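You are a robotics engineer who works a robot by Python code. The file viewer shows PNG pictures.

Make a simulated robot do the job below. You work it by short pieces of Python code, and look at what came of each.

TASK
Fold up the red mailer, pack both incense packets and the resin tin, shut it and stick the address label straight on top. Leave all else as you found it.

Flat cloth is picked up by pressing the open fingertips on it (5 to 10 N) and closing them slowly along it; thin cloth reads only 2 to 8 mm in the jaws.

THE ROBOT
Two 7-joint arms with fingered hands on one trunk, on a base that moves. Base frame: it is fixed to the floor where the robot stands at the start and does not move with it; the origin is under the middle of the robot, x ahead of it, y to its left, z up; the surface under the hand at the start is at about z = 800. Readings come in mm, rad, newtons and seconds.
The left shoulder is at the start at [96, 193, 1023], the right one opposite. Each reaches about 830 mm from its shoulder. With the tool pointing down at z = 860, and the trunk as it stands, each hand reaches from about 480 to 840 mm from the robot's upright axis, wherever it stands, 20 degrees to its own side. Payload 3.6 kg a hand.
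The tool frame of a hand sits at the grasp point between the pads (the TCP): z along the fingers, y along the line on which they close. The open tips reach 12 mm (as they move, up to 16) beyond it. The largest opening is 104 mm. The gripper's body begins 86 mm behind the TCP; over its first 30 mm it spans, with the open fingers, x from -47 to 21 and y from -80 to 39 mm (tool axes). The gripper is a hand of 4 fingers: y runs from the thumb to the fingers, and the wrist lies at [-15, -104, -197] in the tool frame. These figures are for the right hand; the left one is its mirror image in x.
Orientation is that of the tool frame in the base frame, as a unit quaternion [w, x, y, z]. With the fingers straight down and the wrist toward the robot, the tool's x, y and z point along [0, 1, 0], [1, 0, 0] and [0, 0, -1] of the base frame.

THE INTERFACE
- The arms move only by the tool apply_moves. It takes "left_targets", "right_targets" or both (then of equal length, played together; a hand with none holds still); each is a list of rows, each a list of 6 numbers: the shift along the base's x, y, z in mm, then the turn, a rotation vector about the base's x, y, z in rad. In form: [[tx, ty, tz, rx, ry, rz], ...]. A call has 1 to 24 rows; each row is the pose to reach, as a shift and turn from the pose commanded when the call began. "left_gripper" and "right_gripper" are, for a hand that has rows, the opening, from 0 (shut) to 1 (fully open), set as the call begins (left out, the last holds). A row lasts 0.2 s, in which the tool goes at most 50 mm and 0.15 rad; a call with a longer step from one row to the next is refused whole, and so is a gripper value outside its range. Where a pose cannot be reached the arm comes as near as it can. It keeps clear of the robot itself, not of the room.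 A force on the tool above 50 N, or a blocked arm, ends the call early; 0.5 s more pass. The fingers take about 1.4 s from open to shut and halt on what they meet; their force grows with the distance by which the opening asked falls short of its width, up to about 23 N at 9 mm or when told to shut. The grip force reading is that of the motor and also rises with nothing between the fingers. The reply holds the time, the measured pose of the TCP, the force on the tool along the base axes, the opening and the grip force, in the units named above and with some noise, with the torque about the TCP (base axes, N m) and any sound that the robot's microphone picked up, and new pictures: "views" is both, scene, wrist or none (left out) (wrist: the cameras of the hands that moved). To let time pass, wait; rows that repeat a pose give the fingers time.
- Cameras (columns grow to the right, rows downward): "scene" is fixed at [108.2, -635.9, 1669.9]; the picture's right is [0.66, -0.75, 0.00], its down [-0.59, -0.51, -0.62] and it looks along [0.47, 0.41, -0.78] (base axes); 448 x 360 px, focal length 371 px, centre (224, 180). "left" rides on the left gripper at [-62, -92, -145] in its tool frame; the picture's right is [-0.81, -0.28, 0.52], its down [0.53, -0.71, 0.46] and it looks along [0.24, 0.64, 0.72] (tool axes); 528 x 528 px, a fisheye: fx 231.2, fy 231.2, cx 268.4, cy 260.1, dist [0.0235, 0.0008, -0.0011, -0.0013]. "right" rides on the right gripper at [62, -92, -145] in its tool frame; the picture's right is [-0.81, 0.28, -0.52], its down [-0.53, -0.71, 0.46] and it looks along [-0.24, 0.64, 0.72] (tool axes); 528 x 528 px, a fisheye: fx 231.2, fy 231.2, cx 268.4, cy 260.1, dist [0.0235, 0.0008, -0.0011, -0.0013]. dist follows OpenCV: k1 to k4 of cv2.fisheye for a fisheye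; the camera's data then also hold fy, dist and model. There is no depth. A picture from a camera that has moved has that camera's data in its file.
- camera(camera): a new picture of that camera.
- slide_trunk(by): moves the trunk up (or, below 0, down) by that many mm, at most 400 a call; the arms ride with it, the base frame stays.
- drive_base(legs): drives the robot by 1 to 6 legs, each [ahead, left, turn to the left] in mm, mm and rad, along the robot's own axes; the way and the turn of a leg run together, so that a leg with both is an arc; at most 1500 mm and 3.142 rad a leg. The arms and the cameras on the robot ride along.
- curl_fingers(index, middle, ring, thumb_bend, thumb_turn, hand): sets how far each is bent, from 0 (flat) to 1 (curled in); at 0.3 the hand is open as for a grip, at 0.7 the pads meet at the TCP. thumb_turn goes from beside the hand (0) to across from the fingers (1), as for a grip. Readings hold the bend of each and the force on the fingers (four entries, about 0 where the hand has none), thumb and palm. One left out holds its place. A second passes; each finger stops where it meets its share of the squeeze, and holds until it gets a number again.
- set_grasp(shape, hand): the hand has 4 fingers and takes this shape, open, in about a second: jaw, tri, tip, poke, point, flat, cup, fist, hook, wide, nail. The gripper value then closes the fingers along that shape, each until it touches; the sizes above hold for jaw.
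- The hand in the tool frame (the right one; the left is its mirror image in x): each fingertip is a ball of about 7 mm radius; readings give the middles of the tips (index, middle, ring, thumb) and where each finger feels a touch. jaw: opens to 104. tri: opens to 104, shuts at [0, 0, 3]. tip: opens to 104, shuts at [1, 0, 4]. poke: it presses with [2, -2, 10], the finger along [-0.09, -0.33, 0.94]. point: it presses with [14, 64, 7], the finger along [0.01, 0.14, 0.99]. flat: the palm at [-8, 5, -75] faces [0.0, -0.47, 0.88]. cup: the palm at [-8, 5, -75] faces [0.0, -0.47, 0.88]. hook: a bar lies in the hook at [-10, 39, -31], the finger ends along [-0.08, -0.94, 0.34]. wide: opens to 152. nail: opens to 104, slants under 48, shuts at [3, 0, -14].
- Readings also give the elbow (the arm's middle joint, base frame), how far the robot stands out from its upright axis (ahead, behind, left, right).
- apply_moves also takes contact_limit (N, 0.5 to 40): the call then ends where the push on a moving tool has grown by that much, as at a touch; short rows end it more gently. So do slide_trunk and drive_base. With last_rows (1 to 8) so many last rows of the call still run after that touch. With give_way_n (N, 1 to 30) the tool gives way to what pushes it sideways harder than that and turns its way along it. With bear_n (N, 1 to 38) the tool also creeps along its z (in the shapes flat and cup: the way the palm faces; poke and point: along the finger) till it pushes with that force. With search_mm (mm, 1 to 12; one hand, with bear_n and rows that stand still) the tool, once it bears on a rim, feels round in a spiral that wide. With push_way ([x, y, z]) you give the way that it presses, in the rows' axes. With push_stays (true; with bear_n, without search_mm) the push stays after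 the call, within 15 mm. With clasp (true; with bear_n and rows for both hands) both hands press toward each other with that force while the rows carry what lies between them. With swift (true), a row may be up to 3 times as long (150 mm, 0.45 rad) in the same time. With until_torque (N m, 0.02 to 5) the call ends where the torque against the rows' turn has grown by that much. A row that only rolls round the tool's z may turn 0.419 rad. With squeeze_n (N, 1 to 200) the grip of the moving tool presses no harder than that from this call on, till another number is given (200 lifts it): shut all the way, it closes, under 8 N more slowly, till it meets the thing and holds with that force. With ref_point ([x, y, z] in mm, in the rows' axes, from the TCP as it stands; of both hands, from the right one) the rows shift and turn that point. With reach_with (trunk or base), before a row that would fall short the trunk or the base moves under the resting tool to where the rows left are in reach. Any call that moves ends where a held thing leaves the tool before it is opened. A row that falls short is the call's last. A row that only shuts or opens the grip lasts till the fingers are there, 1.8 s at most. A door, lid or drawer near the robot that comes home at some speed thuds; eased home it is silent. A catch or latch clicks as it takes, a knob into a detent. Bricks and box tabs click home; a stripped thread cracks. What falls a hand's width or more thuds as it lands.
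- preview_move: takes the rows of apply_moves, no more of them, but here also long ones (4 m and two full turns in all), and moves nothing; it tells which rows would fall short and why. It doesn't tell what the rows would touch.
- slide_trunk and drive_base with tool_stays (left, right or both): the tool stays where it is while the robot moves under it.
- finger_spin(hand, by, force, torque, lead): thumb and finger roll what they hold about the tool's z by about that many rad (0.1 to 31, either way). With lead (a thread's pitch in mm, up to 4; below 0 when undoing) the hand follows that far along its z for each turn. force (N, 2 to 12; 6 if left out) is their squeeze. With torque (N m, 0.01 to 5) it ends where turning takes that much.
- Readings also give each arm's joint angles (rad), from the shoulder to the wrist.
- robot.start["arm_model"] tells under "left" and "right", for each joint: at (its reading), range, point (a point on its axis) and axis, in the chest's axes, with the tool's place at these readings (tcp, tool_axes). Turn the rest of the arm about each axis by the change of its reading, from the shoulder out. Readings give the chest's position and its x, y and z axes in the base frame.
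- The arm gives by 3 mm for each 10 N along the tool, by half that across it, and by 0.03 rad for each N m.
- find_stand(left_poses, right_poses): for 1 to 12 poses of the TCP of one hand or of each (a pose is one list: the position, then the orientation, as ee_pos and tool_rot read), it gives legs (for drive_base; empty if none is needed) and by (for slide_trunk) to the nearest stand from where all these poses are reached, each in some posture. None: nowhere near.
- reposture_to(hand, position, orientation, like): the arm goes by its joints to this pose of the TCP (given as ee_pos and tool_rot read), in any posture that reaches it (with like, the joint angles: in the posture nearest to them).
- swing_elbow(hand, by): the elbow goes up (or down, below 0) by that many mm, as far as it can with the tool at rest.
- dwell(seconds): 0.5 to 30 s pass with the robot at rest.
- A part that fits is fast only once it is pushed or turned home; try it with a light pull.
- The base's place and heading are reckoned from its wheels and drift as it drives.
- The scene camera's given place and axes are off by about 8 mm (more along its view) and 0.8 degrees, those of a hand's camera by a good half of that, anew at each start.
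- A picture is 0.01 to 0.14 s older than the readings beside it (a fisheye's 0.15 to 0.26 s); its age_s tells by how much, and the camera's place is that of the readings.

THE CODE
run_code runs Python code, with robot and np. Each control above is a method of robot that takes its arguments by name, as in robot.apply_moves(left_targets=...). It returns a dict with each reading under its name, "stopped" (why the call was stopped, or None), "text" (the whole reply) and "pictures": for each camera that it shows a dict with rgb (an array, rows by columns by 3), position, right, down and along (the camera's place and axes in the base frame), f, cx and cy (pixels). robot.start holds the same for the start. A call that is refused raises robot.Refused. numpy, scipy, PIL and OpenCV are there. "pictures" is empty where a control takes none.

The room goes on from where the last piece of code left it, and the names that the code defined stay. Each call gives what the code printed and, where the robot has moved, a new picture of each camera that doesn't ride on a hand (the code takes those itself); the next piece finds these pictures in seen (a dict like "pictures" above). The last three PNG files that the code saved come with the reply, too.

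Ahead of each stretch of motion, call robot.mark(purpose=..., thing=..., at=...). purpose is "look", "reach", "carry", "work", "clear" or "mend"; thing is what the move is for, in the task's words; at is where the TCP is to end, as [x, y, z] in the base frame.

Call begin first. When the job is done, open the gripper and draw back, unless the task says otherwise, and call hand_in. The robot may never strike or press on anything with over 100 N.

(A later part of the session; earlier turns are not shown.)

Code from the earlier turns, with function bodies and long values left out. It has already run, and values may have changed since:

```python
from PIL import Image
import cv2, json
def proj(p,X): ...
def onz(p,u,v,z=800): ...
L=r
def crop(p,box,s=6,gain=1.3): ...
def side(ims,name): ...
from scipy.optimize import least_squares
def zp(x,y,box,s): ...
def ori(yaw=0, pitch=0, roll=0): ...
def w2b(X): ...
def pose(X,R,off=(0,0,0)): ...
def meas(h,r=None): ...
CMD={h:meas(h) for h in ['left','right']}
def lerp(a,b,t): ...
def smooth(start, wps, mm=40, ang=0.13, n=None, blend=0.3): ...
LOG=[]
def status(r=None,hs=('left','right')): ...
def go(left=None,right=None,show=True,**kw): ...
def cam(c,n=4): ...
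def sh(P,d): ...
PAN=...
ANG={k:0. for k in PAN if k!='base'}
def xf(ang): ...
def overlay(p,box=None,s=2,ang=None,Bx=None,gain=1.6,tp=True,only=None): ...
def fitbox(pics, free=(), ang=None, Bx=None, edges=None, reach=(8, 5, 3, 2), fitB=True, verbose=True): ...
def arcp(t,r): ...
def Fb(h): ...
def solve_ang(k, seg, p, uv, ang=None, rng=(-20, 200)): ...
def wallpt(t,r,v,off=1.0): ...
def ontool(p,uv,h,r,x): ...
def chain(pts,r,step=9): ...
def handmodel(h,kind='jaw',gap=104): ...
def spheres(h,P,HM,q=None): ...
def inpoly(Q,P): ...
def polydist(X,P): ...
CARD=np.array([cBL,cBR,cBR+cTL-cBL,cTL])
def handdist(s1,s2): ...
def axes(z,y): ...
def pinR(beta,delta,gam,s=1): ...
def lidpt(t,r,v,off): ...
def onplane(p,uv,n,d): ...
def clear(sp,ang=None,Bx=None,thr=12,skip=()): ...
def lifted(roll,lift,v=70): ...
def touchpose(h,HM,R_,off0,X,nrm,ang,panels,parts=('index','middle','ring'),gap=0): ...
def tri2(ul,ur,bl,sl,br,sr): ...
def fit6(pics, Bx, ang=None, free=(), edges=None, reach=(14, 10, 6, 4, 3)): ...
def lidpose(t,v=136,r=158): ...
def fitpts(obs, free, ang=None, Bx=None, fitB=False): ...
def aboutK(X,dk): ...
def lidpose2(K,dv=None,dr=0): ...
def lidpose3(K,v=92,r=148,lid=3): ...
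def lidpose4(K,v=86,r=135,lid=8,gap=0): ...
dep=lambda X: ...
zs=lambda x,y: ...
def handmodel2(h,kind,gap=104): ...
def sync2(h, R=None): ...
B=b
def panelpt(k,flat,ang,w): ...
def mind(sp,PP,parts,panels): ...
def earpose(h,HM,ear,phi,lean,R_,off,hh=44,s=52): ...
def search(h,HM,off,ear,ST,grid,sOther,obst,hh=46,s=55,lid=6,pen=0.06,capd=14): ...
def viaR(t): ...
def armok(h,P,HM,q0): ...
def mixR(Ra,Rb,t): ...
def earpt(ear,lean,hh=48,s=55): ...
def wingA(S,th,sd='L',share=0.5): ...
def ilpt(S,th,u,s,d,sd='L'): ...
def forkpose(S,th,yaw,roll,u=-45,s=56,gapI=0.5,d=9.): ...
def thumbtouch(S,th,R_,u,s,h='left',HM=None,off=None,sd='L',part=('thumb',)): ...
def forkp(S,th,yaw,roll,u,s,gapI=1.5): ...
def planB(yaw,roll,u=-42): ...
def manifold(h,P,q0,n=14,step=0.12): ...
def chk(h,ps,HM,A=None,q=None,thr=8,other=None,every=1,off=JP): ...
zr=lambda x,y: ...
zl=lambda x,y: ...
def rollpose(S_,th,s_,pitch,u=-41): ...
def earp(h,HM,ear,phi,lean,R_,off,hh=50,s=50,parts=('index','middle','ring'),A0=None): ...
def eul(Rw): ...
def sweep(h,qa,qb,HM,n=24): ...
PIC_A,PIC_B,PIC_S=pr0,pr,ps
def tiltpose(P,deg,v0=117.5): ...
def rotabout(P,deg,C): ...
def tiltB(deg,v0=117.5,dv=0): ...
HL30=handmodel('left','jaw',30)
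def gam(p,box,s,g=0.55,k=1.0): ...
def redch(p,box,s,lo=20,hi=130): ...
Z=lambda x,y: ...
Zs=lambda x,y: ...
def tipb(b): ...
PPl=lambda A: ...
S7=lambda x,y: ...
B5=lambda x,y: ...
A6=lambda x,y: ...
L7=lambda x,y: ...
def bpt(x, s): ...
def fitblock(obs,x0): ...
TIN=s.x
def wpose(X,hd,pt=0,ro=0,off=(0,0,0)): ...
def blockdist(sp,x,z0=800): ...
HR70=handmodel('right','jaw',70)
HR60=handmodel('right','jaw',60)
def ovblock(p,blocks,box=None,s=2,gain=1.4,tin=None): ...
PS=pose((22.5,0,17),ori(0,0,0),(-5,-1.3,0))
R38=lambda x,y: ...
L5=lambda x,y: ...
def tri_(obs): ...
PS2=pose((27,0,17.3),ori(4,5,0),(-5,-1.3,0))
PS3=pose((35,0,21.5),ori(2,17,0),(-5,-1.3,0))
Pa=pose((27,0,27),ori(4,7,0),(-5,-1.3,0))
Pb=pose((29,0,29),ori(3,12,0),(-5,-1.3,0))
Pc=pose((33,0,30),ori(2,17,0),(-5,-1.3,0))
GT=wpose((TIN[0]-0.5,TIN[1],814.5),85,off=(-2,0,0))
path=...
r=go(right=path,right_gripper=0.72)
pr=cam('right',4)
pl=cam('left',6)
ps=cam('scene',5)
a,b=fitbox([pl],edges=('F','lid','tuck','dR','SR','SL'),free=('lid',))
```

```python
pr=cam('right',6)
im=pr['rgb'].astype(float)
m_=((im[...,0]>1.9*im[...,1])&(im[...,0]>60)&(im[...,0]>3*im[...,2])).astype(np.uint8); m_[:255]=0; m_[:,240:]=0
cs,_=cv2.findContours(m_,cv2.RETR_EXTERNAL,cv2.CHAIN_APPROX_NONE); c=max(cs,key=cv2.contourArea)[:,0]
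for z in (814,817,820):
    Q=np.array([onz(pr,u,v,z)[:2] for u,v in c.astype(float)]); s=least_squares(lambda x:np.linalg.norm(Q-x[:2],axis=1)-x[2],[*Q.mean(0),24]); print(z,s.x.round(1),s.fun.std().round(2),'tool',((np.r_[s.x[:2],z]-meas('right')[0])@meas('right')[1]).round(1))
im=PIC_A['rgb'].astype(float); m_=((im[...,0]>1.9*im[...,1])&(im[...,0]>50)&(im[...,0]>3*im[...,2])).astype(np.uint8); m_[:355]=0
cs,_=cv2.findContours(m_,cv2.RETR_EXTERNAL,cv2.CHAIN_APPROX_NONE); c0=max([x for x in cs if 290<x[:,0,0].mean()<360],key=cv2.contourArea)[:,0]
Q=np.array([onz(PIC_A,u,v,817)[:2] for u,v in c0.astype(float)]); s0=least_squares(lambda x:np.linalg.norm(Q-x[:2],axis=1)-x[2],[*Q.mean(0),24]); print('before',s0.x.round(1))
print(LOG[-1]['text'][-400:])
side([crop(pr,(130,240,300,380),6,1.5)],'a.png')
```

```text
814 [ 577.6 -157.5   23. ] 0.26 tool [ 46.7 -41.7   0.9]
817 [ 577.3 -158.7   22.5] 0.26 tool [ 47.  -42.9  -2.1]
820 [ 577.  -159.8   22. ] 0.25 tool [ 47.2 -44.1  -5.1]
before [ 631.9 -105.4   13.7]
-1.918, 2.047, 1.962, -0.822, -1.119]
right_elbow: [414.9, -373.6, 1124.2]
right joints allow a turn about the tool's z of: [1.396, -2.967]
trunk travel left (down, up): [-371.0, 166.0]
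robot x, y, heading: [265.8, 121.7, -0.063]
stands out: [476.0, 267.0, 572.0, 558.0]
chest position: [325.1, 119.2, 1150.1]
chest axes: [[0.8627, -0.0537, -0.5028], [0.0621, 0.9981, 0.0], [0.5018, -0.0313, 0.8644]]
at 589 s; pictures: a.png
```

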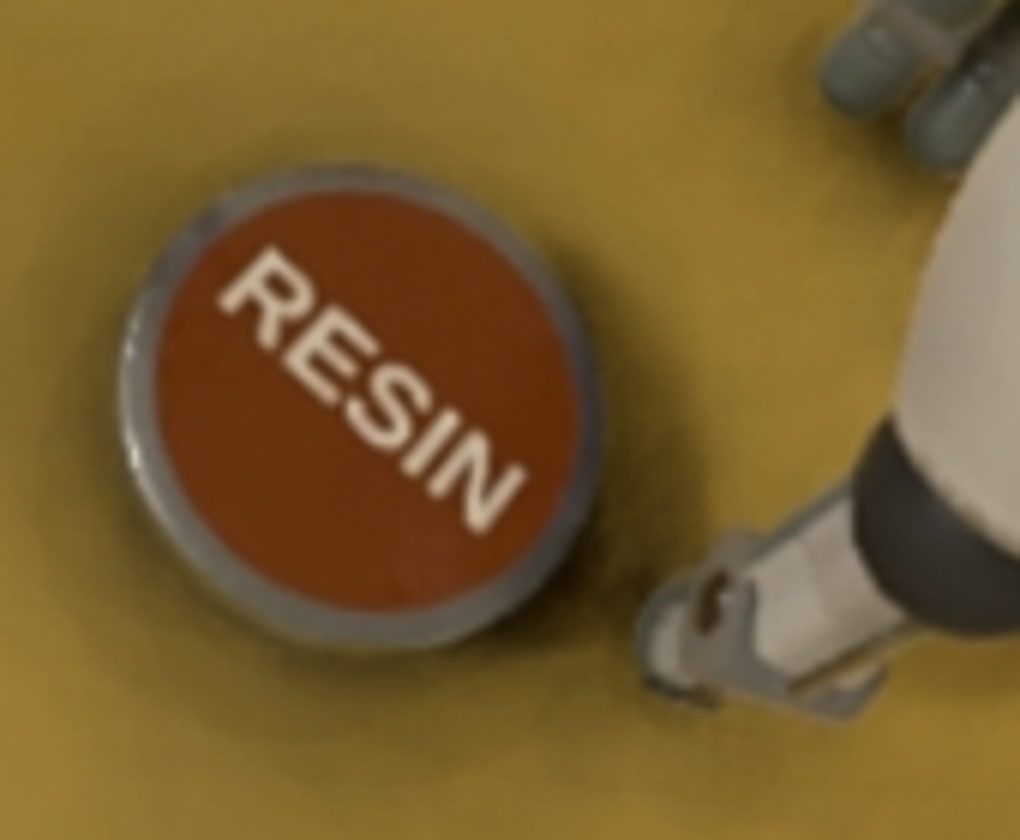

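```python
TIN2=np.array([577.4,-158.3,816]); P0=CMD['right']; GT=(np.array([TIN2[0],TIN2[1],814.0])-P0[1]@np.array([-2,0,0]),P0[1])
dT=(GT[0]-P0[0])@P0[1]; print(dT.round(1))
path=[(P0[0]+P0[1]@np.array(d),P0[1]) for d in [(0,dT[1]*0.3,-4),(2,dT[1]*0.7,-8),(dT[0]*0.3,dT[1]*0.97,-8),(dT[0]*0.65,dT[1],-6),(dT[0]*0.92,dT[1],-2)]]+[GT,GT]
robot.mark(purpose='mend',thing='resin tin (it slid away)',at=GT[0].tolist())
r=go(right=path,right_gripper=0.8,show=False); print(r['stopped'],r['right_finger forces'])
pr=cam('right',4)
side([ovblock(pr,[],(130,180,380,400),3.5,tin=TIN2)],'a.png')
```

```text
[ 47.2 -44.1   0.5]
None [0.0, 0.0, 0.0, 0.0, 0.0, 0.0]
at 591 s; pictures: scene, a.png
```

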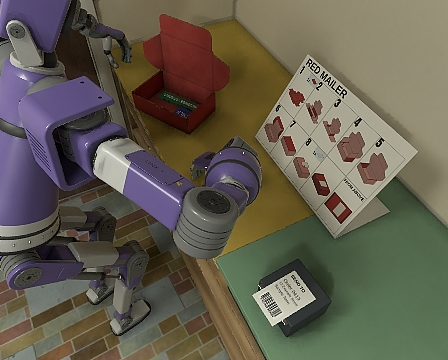

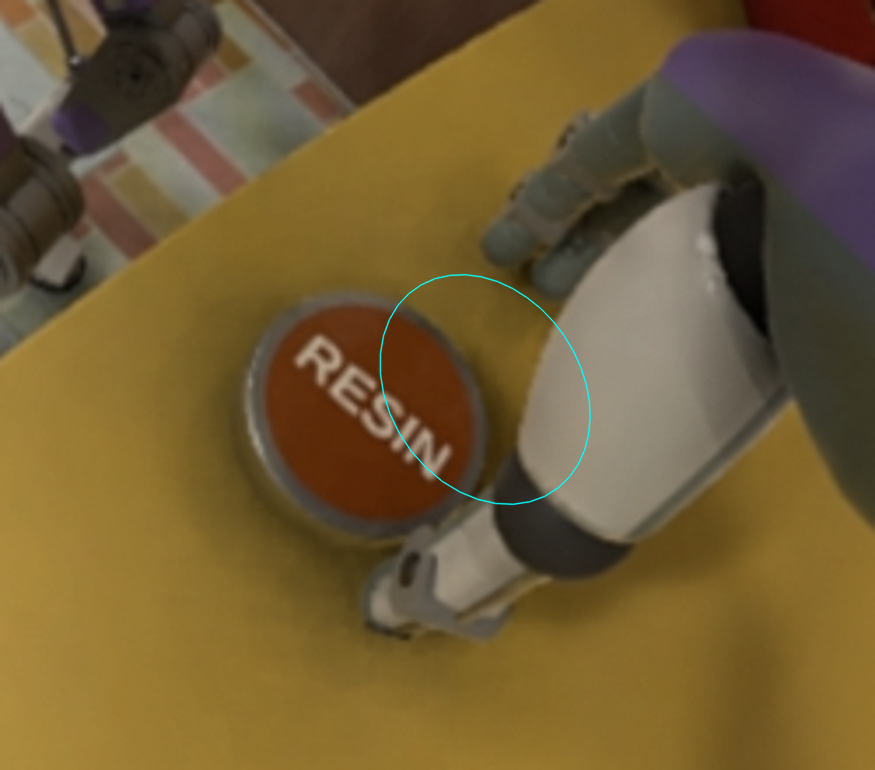

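```python
status()
rc=robot.camera(camera='right'); print({k:v for k,v in rc['pictures']['right'].items() if k in ('age_s','position')}, meas('right')[0]+meas('right')[1]@[62,-92,-145])
pr=cam('right',6); pl=cam('left',6); ps=cam('scene',6)
def tinfit(p,win):
    im=p['rgb'].astype(float); m_=((im[...,0]>1.9*im[...,1])&(im[...,0]>55)&(im[...,0]>3*im[...,2])).astype(np.uint8); k=np.zeros_like(m_); k[win[1]:win[3],win[0]:win[2]]=1
    cs,_=cv2.findContours(m_*k,cv2.RETR_EXTERNAL,cv2.CHAIN_APPROX_NONE); c=max(cs,key=cv2.contourArea)[:,0]
    Q=np.array([onz(p,u,v,816)[:2] for u,v in c.astype(float)]); s=least_squares(lambda x:np.linalg.norm(Q-x[:2],axis=1)-x[2],[*Q.mean(0),24],loss='soft_l1',f_scale=0.5); return s.x
x=tinfit(pr,(180,250,280,340)); print(x.round(1),'tool',((np.r_[x[:2],816]-meas('right')[0])@meas('right')[1]).round(1),'dep',dep(np.r_[x[:2],800]))
im=np.array(overlay(pr,None,1.9))
for X in CARD: 
    uv=(proj(pr,X)+0.5)*1.9; cv2.circle(im,tuple(uv.astype(int).tolist()),5,(255,0,255),-1)
side([Image.fromarray(im),crop(pl,(380,120,528,400),3.4,1.4)],'a.png')
```

```text
t=590.7 stopped=None
 left: box=[-20.2 191.7 130.3] err=[0.9 0.5 0.3] rerr=0.019 F=[0.  0.9 0.1] T=[0.02, 0.01, 0.02] gap=31.1 ff=[0.1, 0.0, 0.0, 0.0, 0.0, 0.0]
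   tips=[[1.8, 181.8, 126.9], [3.1, 197.8, 121.3], [5.7, 215.3, 120.2], [-42.7, 194.0, 128.3]] q=[1.03, 1.61, -0.6, 2.4, 1.16, -0.92, 1.15] elb=[-277.  508.  347.]
 right: box=[-220.8 -288.9   14.9] err=[-0.9 -0.4  0.9] rerr=0.009 F=[-0.4 -0.7  0.4] T=[0.01, 0.0, 0.0] gap=82.3 ff=[0.0, 0.0, 0.0, 0.0, 0.0, 0.0]
   tips=[[-216.2, -240.8, 10.7], [-198.6, -245.4, 10.8], [-182.7, -248.4, 14.4], [-232.3, -337.5, 12.1]] q=[1.97, 1.54, -1.89, 2.14, 1.96, -0.88, -1.25] elb=[-482. -479.  325.]
{'position': array([ 507.6, -245.8,  960.9]), 'age_s': 0.177} [ 505.8866 -244.4621  960.6955]
[ 553.4 -177.9   22.2] tool [ 19.5 -20.9  -0.9] dep 62.340226841883236
at 591 s; pictures: a.png
```

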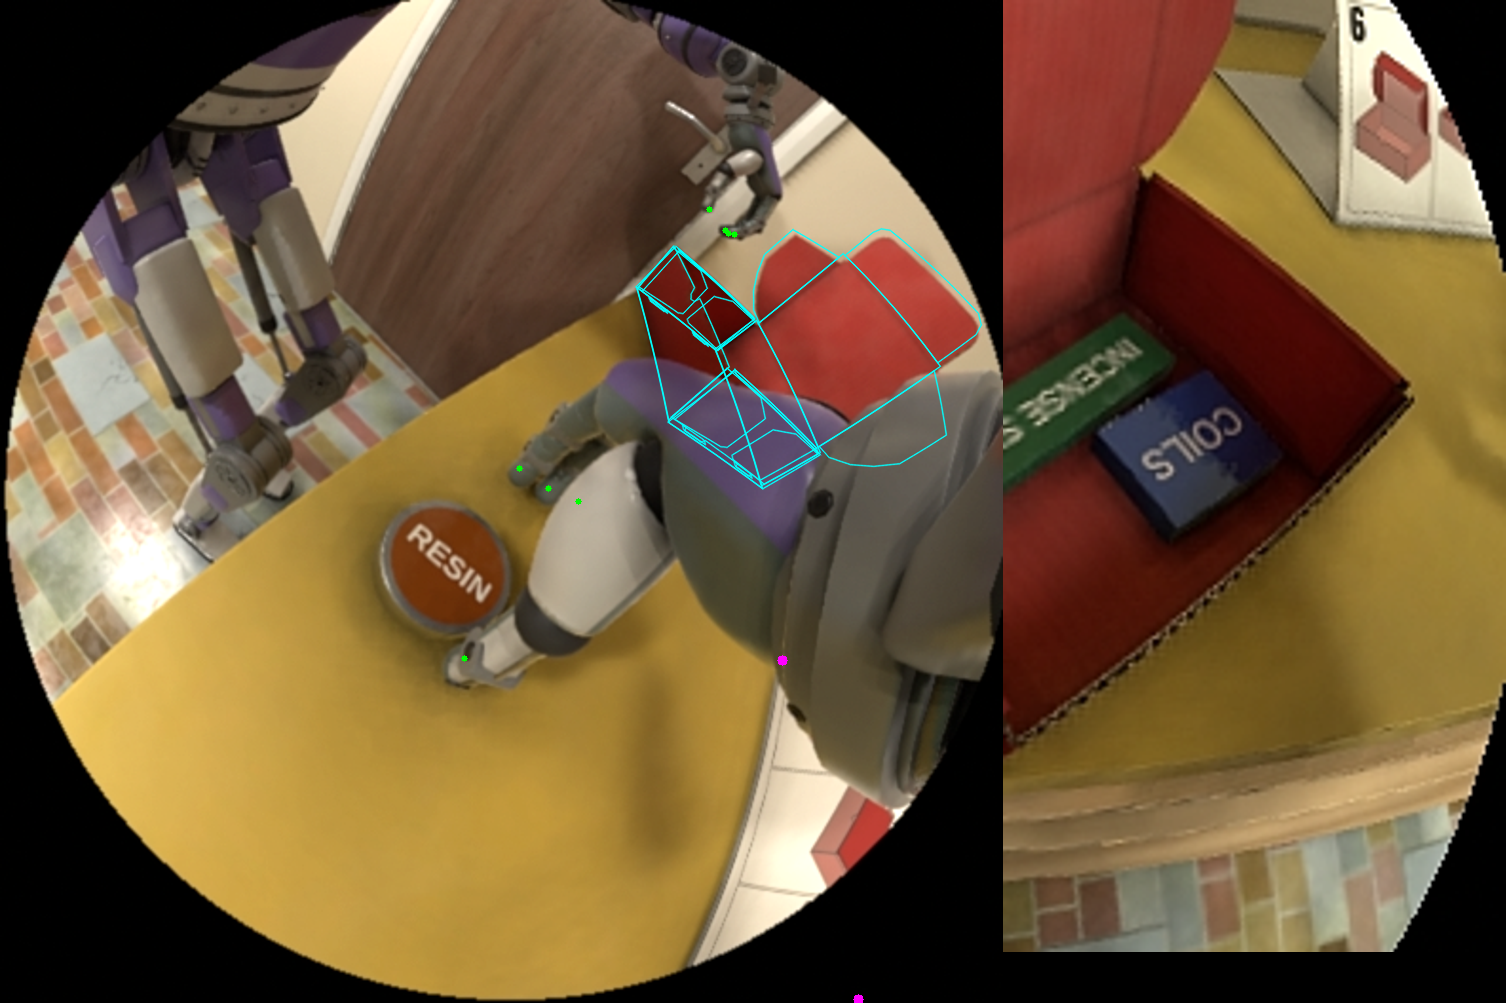

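```python
P0=CMD['right']; TIN2=np.array([x[0],x[1],816]); GT=(np.array([x[0],x[1],814.0])-P0[1]@np.array([-2,0,0]),P0[1]); dT=(GT[0]-P0[0])@P0[1]; print(dT.round(1))
path=[(P0[0]+P0[1]@np.array(d),P0[1]) for d in [(dT[0]*0.25,dT[1]*0.55,0),(dT[0]*0.75,dT[1]*0.95,0)]]+[GT,GT]
robot.mark(purpose='mend',thing='resin tin (it slid away)',at=GT[0].tolist())
r=go(right=path,show=False); print(r['stopped'],r['right_finger forces'],r['time'])
pr=cam('right',4)
side([ovblock(pr,[],(130,180,380,400),3.5,tin=TIN2)],'a.png')
```

```text
[ 22.2 -21.6   0. ]
None [0.0, 0.0, 0.0, 0.1, 0.0, 0.1] 591.6
at 592 s; pictures: scene, a.png
```

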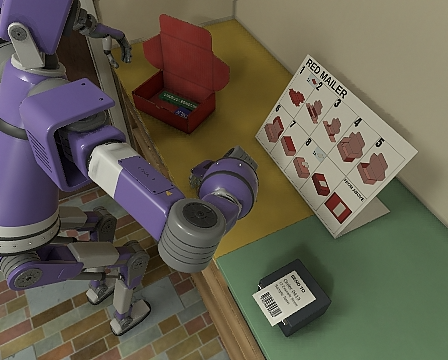

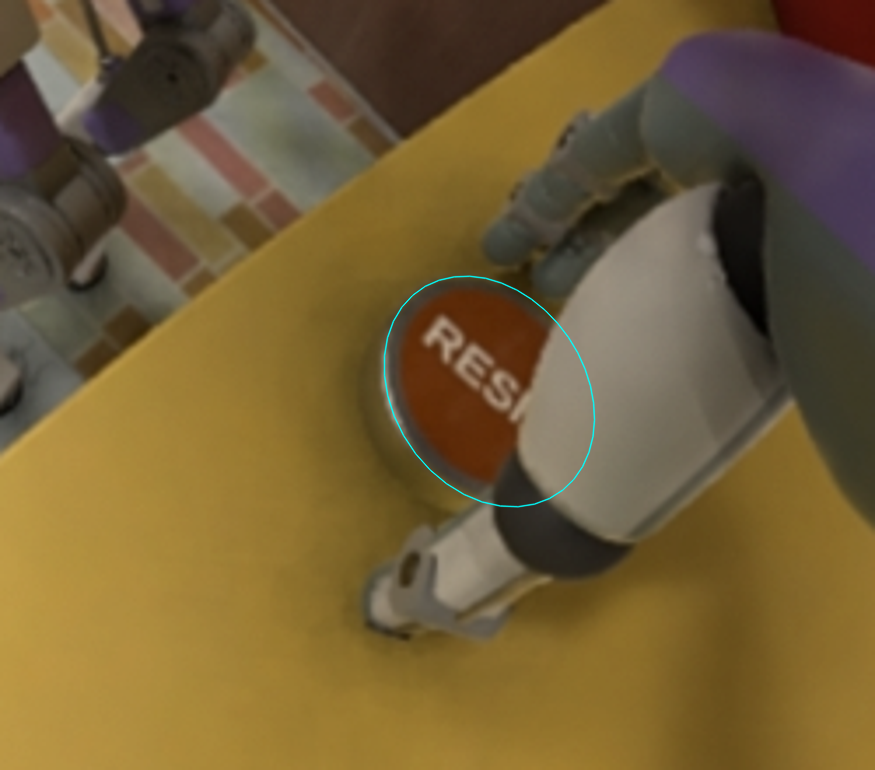

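```python
robot.mark(purpose='reach',thing='resin tin',at=GT[0].tolist())
r=go(right=[GT],right_gripper=0.35,squeeze_n=11)
B[:]=[752.5,160.5,800,0.149]
if 46<r['right_finger_gap']<60:
    HOV=pose((-26,38,104),ori(92,0,0),(-2,0,0))
    path=[sh(GT,(0,0,8)),sh(GT,(0,0,28))]+smooth(sh(GT,(0,0,28)),[wpose((590,-110,895),88),pose((-60,-70,120),ori(86,0,0)),HOV],mm=40)
    chk('right',path,HR60,thr=8,every=3,other=spheres('left',meas('left'),HL30,np.array(L['left_joint angles'])))
    robot.mark(purpose='carry',thing='resin tin',at=pose((-27,42,17),ori(92,0,0))[0].tolist())
    r=go(right=path+[HOV,HOV])
    pr=cam('right',6); pl=cam('left',6)
    a,b=fitbox([pr],edges=('F','lid','tuck','dR','dL','SR','SL'),free=('lid','dL'))
    side([overlay(pr,None,1.9,a,b),overlay(pl,(250,100,528,400),3.2,a,b)],'a.png')
```

```text
t=593.1 stopped=None
 left: box=[-20.2 191.7 130.3] err=[0.9 0.5 0.3] rerr=0.019 F=[ 0.2 -0.2  0.8] T=[0.02, 0.01, -0.03] gap=31.1 ff=[0.0, 0.0, 0.0, 0.1, 0.0, 0.0]
   tips=[[1.8, 181.8, 126.9], [3.1, 197.8, 121.3], [5.7, 215.3, 120.2], [-42.7, 194.0, 128.3]] q=[1.04, 1.61, -0.59, 2.4, 1.18, -0.92, 1.15] elb=[-275.  507.  345.]
 right: box=[-246.2 -304.4   13.6] err=[ 0.5 -0.2 -0.4] rerr=0.009 F=[0.1 0.5 0. ] T=[0.0, 0.03, 0.02] gap=47.9 ff=[6.1, 4.2, 0.0, 0.1, 10.2, 0.1]
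   tips=[[-245.0, -272.0, 9.5], [-228.1, -276.3, 9.0], [-212.2, -284.5, 13.6], [-253.5, -336.4, 10.6]] q=[1.97, 1.65, -1.89, 2.17, 1.98, -0.92, -1.32] elb=[-513. -474.  327.]
 | left_mean force: [0.23, -0.2, -0.01]
 | right_mean force: [-0.21, -0.04, -0.08]
 | right_touch: [[6.0, 26.8, 3.4], [-9.3, 27.9, 3.1], -, [-0.5, -27.0, 3.1]]
  2 [-229. -279.   61.] e 0 [ 2.   1.6 -1.8  2.2  2.  -1.  -1.2]   439
  5 [-161. -194.   98.] e 0 [ 2.1  1.2 -1.7  2.2  1.9 -1.  -0.8]   336
  8 [ -89. -103.  111.] e 0 [ 2.1  0.8 -1.7  2.   1.9 -0.9 -0.7]   230
  11 [-39.   1. 106.] e 0 [ 2.1  0.5 -1.7  1.7  1.9 -0.9 -0.7]   117
  12 [-28.  38. 101.] e 0 [ 2.1  0.3 -1.7  1.6  1.9 -0.9 -0.7]   78
t=596.3 stopped=None
 left: box=[-25.3 192.  130.3] err=[0.7 0.2 0.3] rerr=0.019 F=[ 0.5 -0.1  0.4] T=[0.0, 0.03, -0.02] gap=31.1 ff=[0.0, 0.1, 0.0, 0.0, 0.0, 0.1]
   tips=[[-3.2, 182.2, 126.9], [-1.9, 198.2, 121.3], [0.5, 215.8, 120.2], [-47.8, 194.2, 128.3]] q=[1.03, 1.61, -0.6, 2.4, 1.17, -0.92, 1.15] elb=[-282.  509.  346.]
 right: box=[-27.   37.6 104.2] err=[ 1.  -0.3  0.2] rerr=0.014 F=[ 0.  -0.5 -0.3] T=[0.01, 0.01, -0.02] gap=47.2 ff=[5.6, 4.5, 0.1, 0.1, 10.1, 0.1]
   tips=[[-34.7, 68.0, 100.2], [-17.2, 69.6, 99.4], [0.2, 64.9, 103.1], [-25.3, 4.8, 101.4]] q=[2.12, 0.32, -1.72, 1.61, 1.99, -0.91, -0.7] elb=[-168. -300.  344.]
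 | left_mean force: [-0.04, -0.19, 0.5]
 | right_mean force: [0.17, 0.72, -0.52]
 | right_touch: [[4.9, 26.7, 2.8], [-10.2, 27.9, 3.3], -, [-0.4, -26.1, 2.9]]
n [50] med 0.11 B [753.3478 158.8646 800.       0.1511] {'lid': np.float64(-6.0), 'dL': np.float64(55.3)}
at 596 s; pictures: scene, a.png
```

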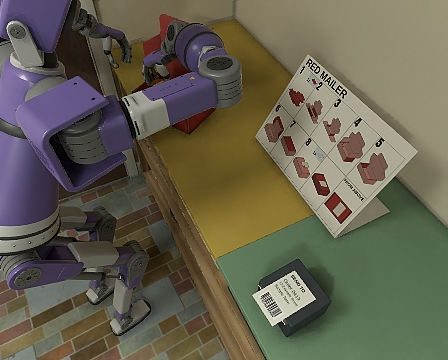

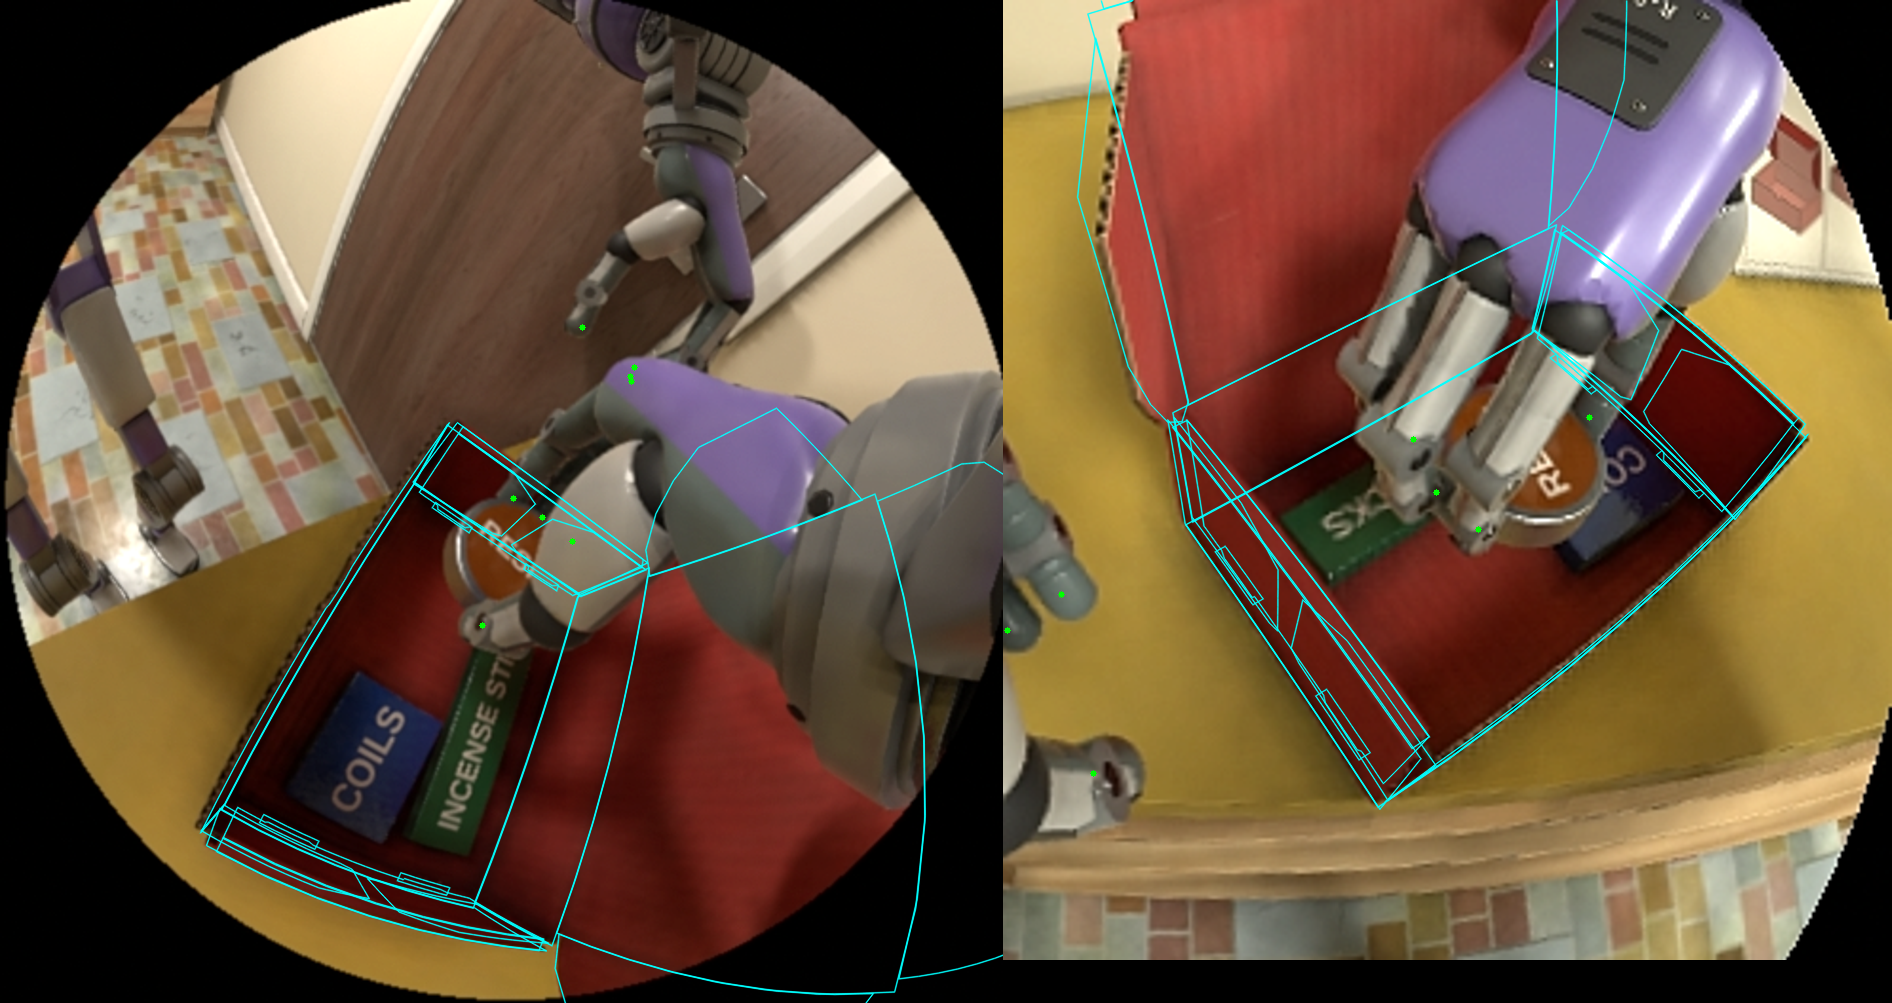

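```python
B[:]=[753,160,800,0.150]
for nm,p_,uv,w in [('coil LF',pr,(357/1.9,673/1.9),18.3),('coil LB',pr,(445/1.9,719/1.9),18.3),('coil RB',pr,(386/1.9,840/1.9),18.3),('coil RF',pr,(286/1.9,785/1.9),18.3),('stick RF',pr,(411/1.9,836/1.9),17),('stick RB',pr,(470/1.9,853/1.9),17),('stick F mid',pr,(472/1.9,655/1.9),17),
   ('stick LF',pl,zp(1328-1003,576,(250,100,528,400),3.2),17),('stick LB',pl,zp(1282-1003,510,(250,100,528,400),3.2),17)]:
    print(nm,w2b(onz(p_,*uv,800+w)).round(1))
```

```text
coil LF [-46.9 -18.5  18.3]
coil LB [  7.2 -17.8  18.3]
coil RB [  3.9 -91.6  18.3]
coil RF [-52.5 -87.   18.3]
stick RF [ 15.8 -84.8  17. ]
stick RB [ 51.5 -83.3  17. ]
stick F mid [ 7.7 23.9 17. ]
stick LF [11.5 82.7 17. ]
stick LB [48.5 80.5 17. ]
at 596 s; pictures: none, as the robot has not moved
```

```python
PT=pose((-28,38,17),ori(97,0,0),(-2,0,0)); H0=CMD['right']
robot.mark(purpose='carry',thing='resin tin',at=PT[0].tolist())
r=go(right=[lerp(H0,PT,t) for t in (0.25,0.55,0.8,0.93,0.985,1,1)])
print(PAN['dR'],PAN['lid'],PAN['tuck'],PAN['F'],PAN['K'])
```

```text
t=597.9 stopped=None
 left: box=[-25.3 192.9 130.3] err=[1.  0.5 0.3] rerr=0.019 F=[0.5 0.  0.6] T=[-0.02, -0.02, -0.02] gap=31.1 ff=[0.0, 0.1, 0.0, 0.0, 0.0, 0.0]
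   tips=[[-3.2, 183.1, 126.9], [-1.9, 199.1, 121.3], [0.6, 216.7, 120.2], [-47.7, 195.2, 128.3]] q=[1.04, 1.61, -0.6, 2.4, 1.18, -0.92, 1.15] elb=[-284.  508.  345.]
 right: box=[-29.5  37.8  17.1] err=[0.5 0.1 0.1] rerr=0.013 F=[-0.2 -0.3 -0.4] T=[-0.01, -0.02, 0.0] gap=47.2 ff=[5.4, 4.4, 0.0, 0.0, 10.1, 0.0]
   tips=[[-39.7, 67.5, 13.3], [-22.4, 70.5, 12.4], [-4.6, 67.3, 16.0], [-25.1, 5.3, 14.1]] q=[1.96, 0.28, -1.76, 1.5, 1.96, -0.87, -0.89] elb=[-167. -286.  286.]
 | right_touch: [[5.4, 27.1, 2.7], [-9.4, 27.5, 3.6], -, [-0.1, -26.2, 2.9]]
('lid', ((0, -106), (-1, 0)), [(286, -106), (263, -167), (213, -167), (190, -156), (170, -142), (153, -123), (148, -106)]) ('K', ((146.5, 0), (0, -1)), [(146.5, -106), (146.5, 106), (293.5, 106), (293.5, -106)]) ('lid', ((293.5, 0), (0, -1)), [(293.5, -101), (293.5, 101), (342, 101), (353, 96), (359, 84), (359, -84), (353, -96), (342, -101)]) ('base', ((-74.5, 0), (0, 1)), [(-74.5, -113), (-145.5, -113), (-145.5, -11), (-139, -7), (-136.5, 0), (-139, 7), (-145.5, 11), (-145.5, 113), (-74.5, 113)]) ('base', ((74.5, 0), (0, -1)), [(74.5, -113), (74.5, 113), (146.5, 113), (146.5, -113)])
at 598 s; pictures: scene
```

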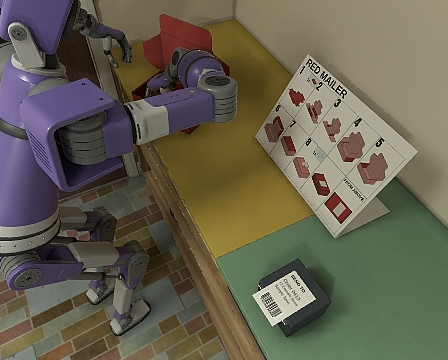

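```python
pr=cam('right',6); pl=cam('left',8); ps=cam('scene',8)
a,b=fitbox([pl],edges=('F','lid','tuck','dR','dL','SL'),free=('lid','F','K','tuck','dL'))
a2,b2=fitbox([pr,ps],edges=('F','lid','tuck','dR','dL','SL','SR'),free=('lid','F','dL'))
HL80=handmodel('left','jaw',80); IL80=HL80['index'][-1,:3]; TL80=HL80['thumb'][-1,:3]; print(IL80,TL80)
s=least_squares(lambda x:(ori(x[0],x[1],-22)@(IL80-TL80))[1:],[0,0]); RPIN=ori(s.x[0],s.x[1],-22); print(s.x, RPIN@(IL80-TL80))
PIN=pose((58,114,81.5),RPIN,IL80)
sR=spheres('right',meas('right'),HR60,np.array(L['right_joint angles']))
Apin=dict(ANG,dL=92,lid=2)
wps=[pose((30,185,112),ori(-2,-2,-20),IL80),pose((56,150,90),RPIN,IL80),pose((58,130,86),RPIN,IL80),pose((58,114,85),RPIN,IL80),PIN]
chk('left',wps,HL80,A=[dict(ANG,dL=55,lid=2)]*3+[Apin]*2,other=sR,off=IL80,thr=10)
side([overlay(pl,(230,0,528,400),2.5,a,b),overlay(pr,None,1.9,a2,b2)],'a.png')
```

```text
n [160] med 0.13 B [756.3458 161.284  800.       0.1481] {'lid': np.float64(-4.5), 'F': np.float64(84.6), 'K': np.float64(93.3), 'tuck': np.float64(0.0), 'dL': np.float64(53.6)}
n [38, 71] med 0.32 B [744.554  157.933  800.       0.1478] {'lid': np.float64(-0.4), 'F': np.float64(93.5), 'dL': np.float64(29.2)}
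[-6.     46.2308  3.2308] [ -0.     -48.       2.2308]
[ 3.9296 -0.866 ] [94.4269  0.      0.    ]
  0 [ 30. 185. 112.] e 0 [ 1.   1.6 -0.6  2.4  1.  -0.9  1.3] h108 w101  98
  1 [ 56. 150.  90.] e 0 [ 1.   1.3 -0.6  2.4  0.8 -1.1  1.4] h76 w103  54
  2 [ 58. 130.  86.] e 0 [ 1.   1.2 -0.7  2.4  0.7 -1.2  1.4] h65 w108 index-SL:10 index-PL:10 index-dL:0 thumb-SL:10 thumb-PL:10 palm-dL:5 34
  3 [ 58. 114.  85.] e 0 [ 1.1  1.1 -0.7  2.4  0.7 -1.3  1.4] h62 w114 index-eKL:6 index-SL:4 index-PL:3 index-IL:4 index-dL:-1 middle-eKL:9 middle-SL:5 middle-PL:5 thumb-eFL:6 thumb-SL:4 thumb-PL:3 thumb-IL:4 21
  4 [ 58. 114.  82.] e 0 [ 1.1  1.1 -0.7  2.4  0.7 -1.3  1.4] h62 w114 index-eKL:3 index-SL:0 index-PL:-1 index-IL:1 index-dL:-1 middle-eKL:8 middle-SL:4 middle-PL:4 thumb-eFL:2 thumb-SL:0 thumb-PL:-1 thumb-IL:1 19
at 598 s; pictures: a.png
```

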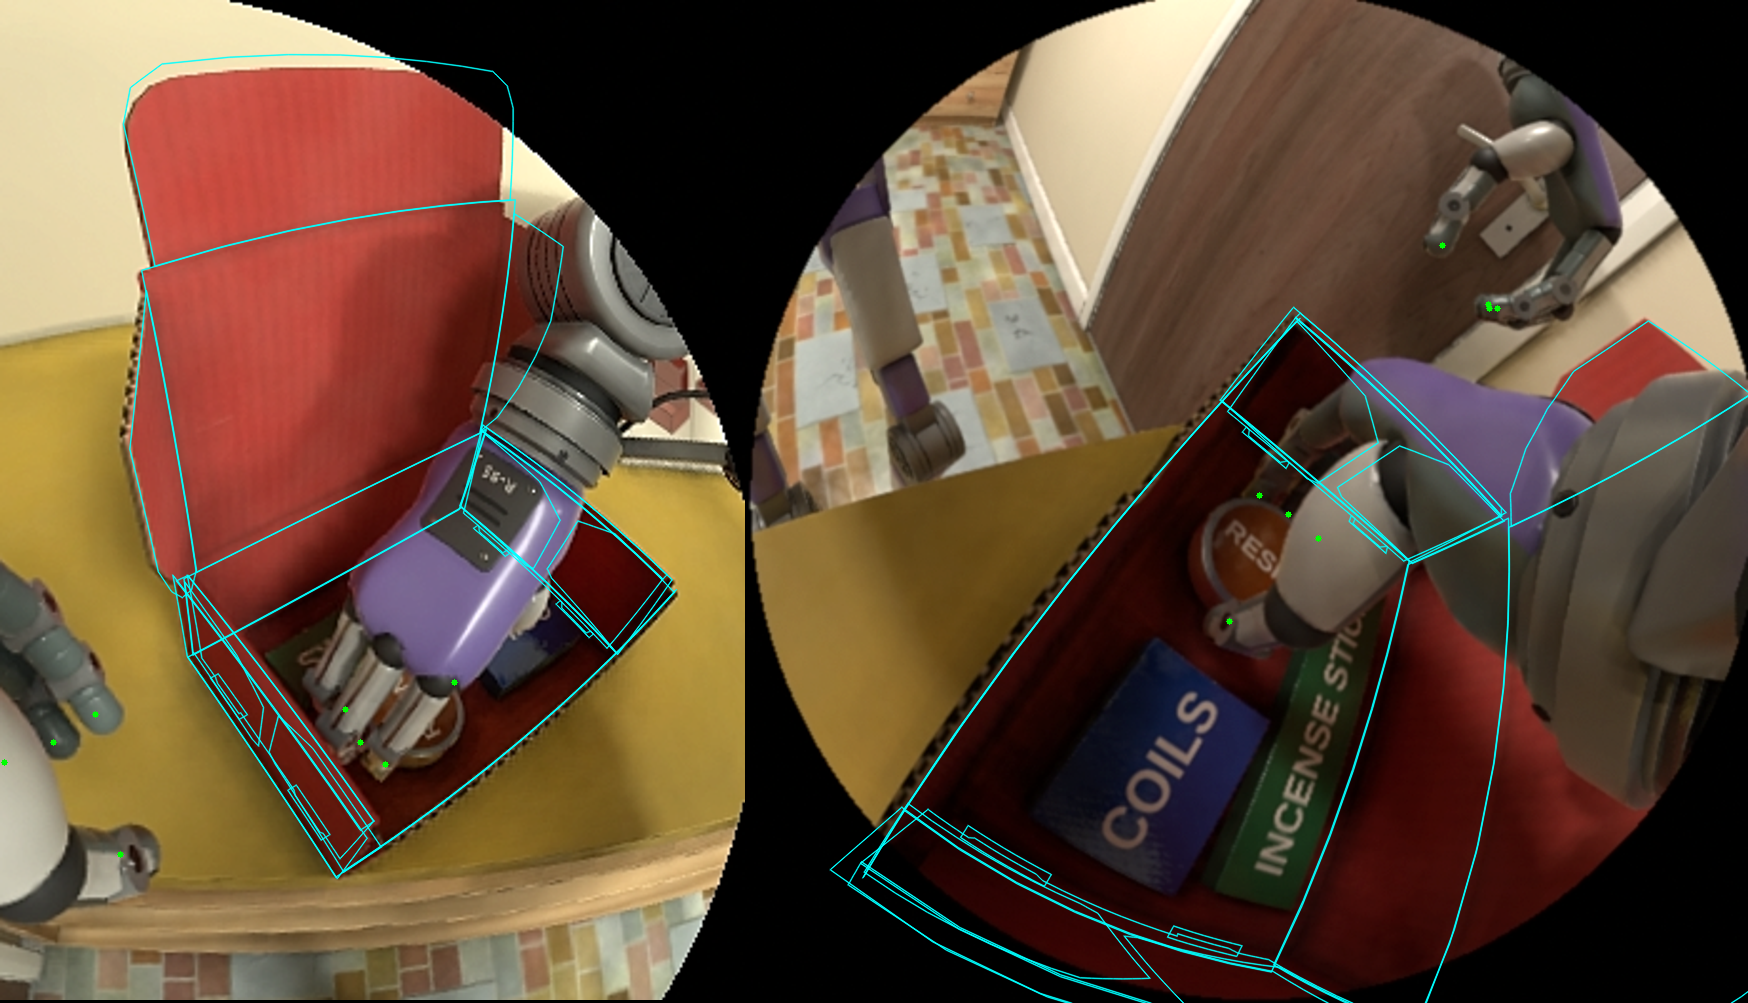

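```python
side([gam(pl,(270,210,400,360),6.5,0.75,1.3),gam(pl,(265,15,470,130),5,0.8,1.1)],'a.png')
side([gam(pl,(400,155,510,270),8,0.7,1.3),gam(ps,(125,5,235,135),7.5,0.8,1.2)],'b.png')
```

```text
at 598 s; pictures: a.png, b.png
```

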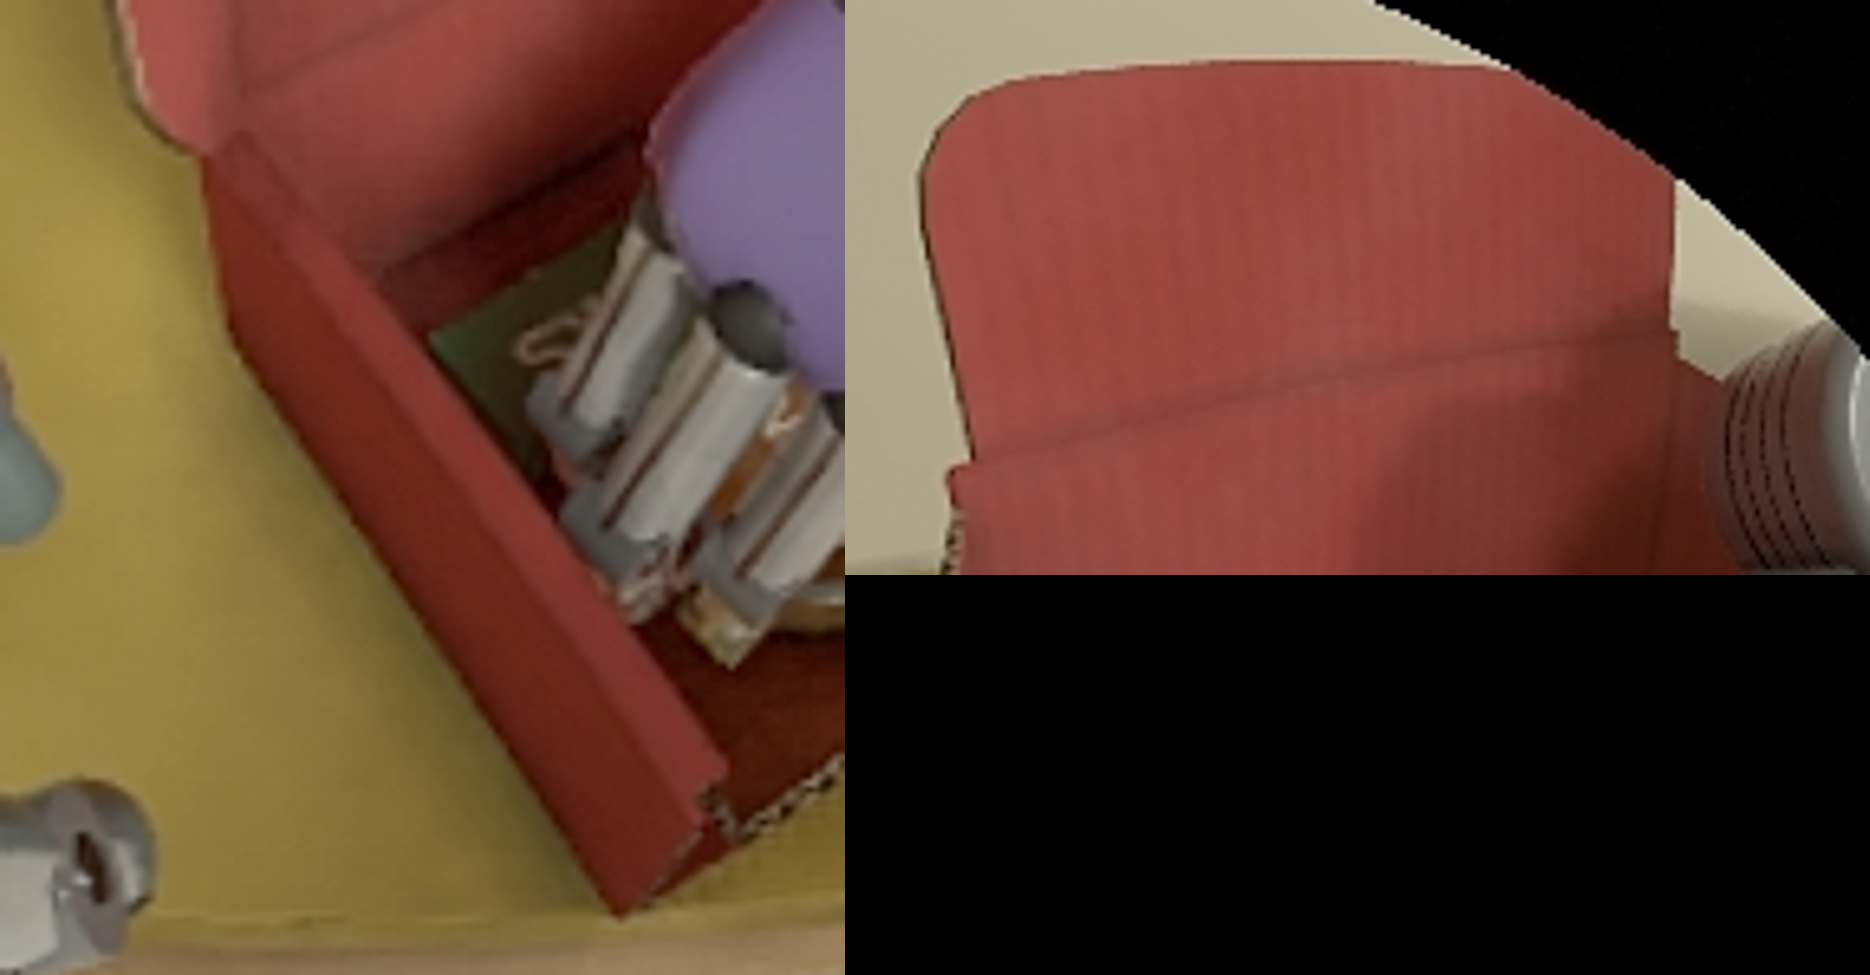

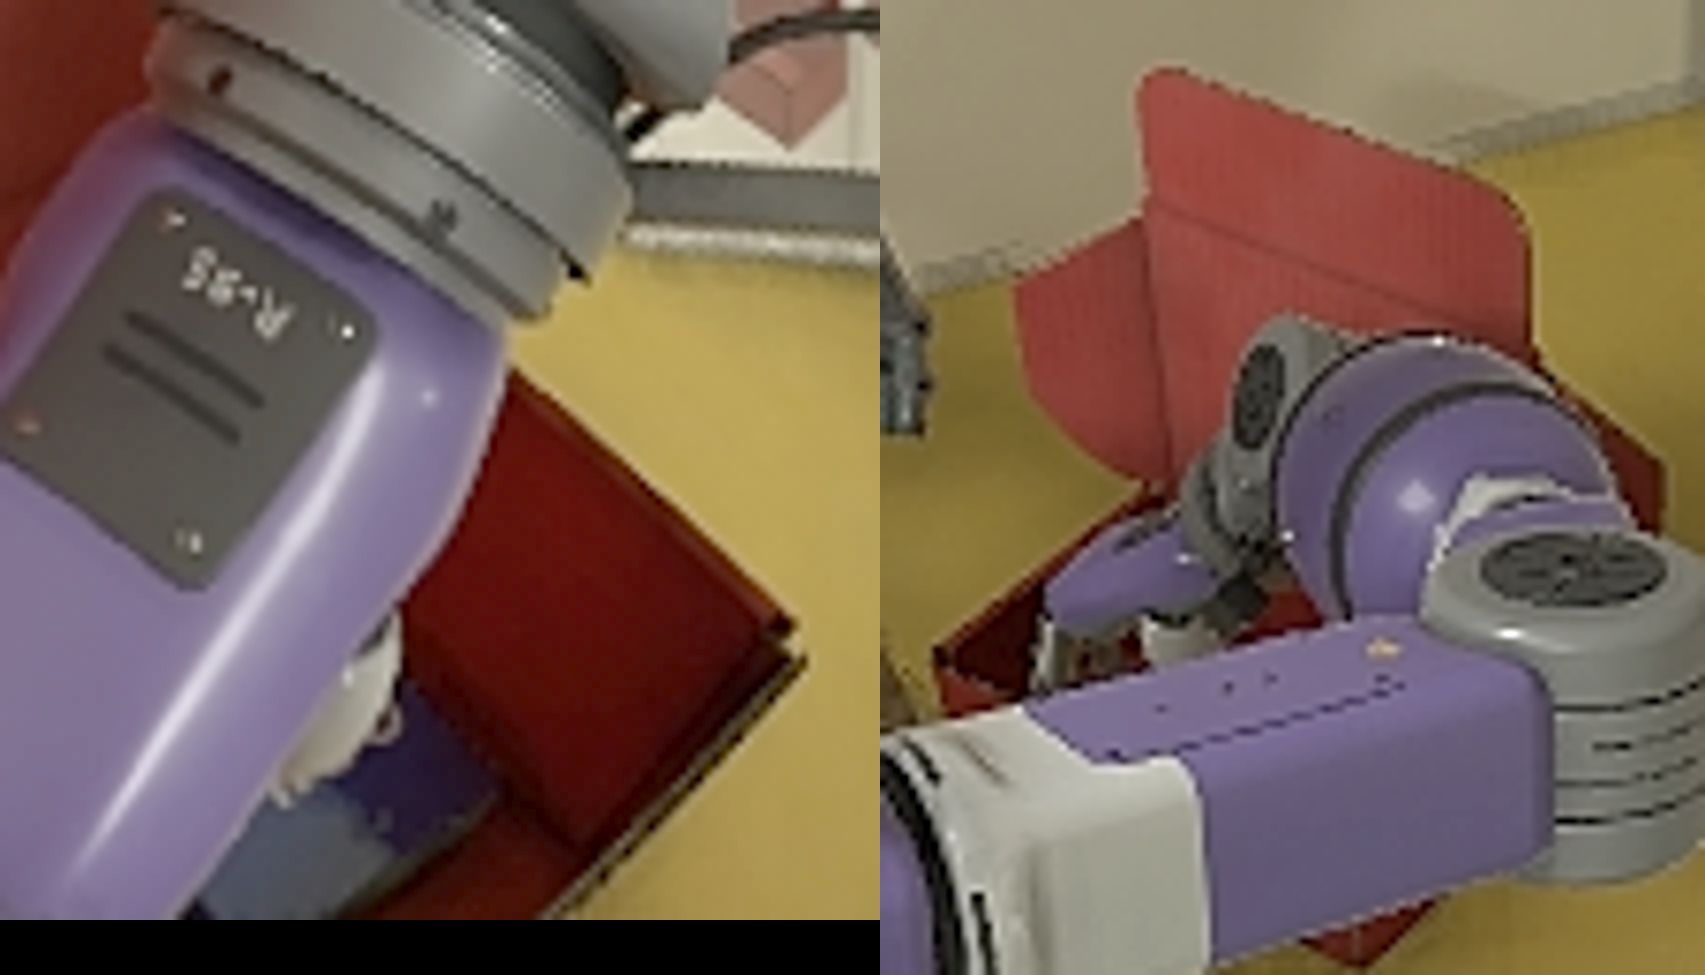

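```python
Za=lambda x,y:zp(x,y,(270,210,400,360),6.5); Zb=lambda x,y:zp(x-845,y,(265,15,470,130),5); Zc=lambda x,y:zp(x,y,(400,155,510,270),8); Zd=lambda x,y:zp(x-880,y,(125,5,235,135),7.5)
for nm,uv,w in [('bottom front',Za(621,917),0),('bottom back',Za(230,335),0),('spine front out',Za(688,800),73),('spine front in',Za(727,768),73),('spine back out',Za(205,162),73),('spine back in',Za(245,130),73),('spine mid in',Za(530,480),73),('spine mid out',Za(470,505),73),('F top left',Za(735,835),72),('F top right',Zc(808,660),72),('R spine front out',Zc(795,620),73),('lid crease left',Za(243,105),74)]:
    print(nm,w2b(onz(pl,*uv,800+w)).round(1))
print('lid TL',tri_([(pl,Zb(950,470)),(ps,Zd(1147,200))]),'lid TR',tri_([(pl,Zb(1677,330)),(ps,Zd(1537,345))]))
print('tuck TL',tri_([(pl,Zb(975,95)),(ps,Zd(1152,70))]))
```

```text
bottom front [-72.  115.9   0. ]
bottom back [ 80.5 115.1   0. ]
spine front out [-69.8 116.8  73. ]
spine front in [-69.1 109.2  73. ]
spine back out [ 70.2 118.4  73. ]
spine back in [ 72.6 108.3  73. ]
spine mid in [-14.8 107.3  73. ]
spine mid out [-13.3 117.7  73. ]
F top left [-77.7 113.6  72. ]
F top right [ -80.  -110.1   72. ]
R spine front out [ -73.8 -114.6   73. ]
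lid crease left [ 77.4 105.8  74. ]
lid TL (array([ 83.7, 104.1, 216.7]), np.float64(0.2)) lid TR (array([  80.6, -101.2,  217.6]), np.float64(0.7))
tuck TL (array([ 79.5,  88.4, 279. ]), np.float64(0.2))
at 598 s; pictures: none, as the robot has not moved
```

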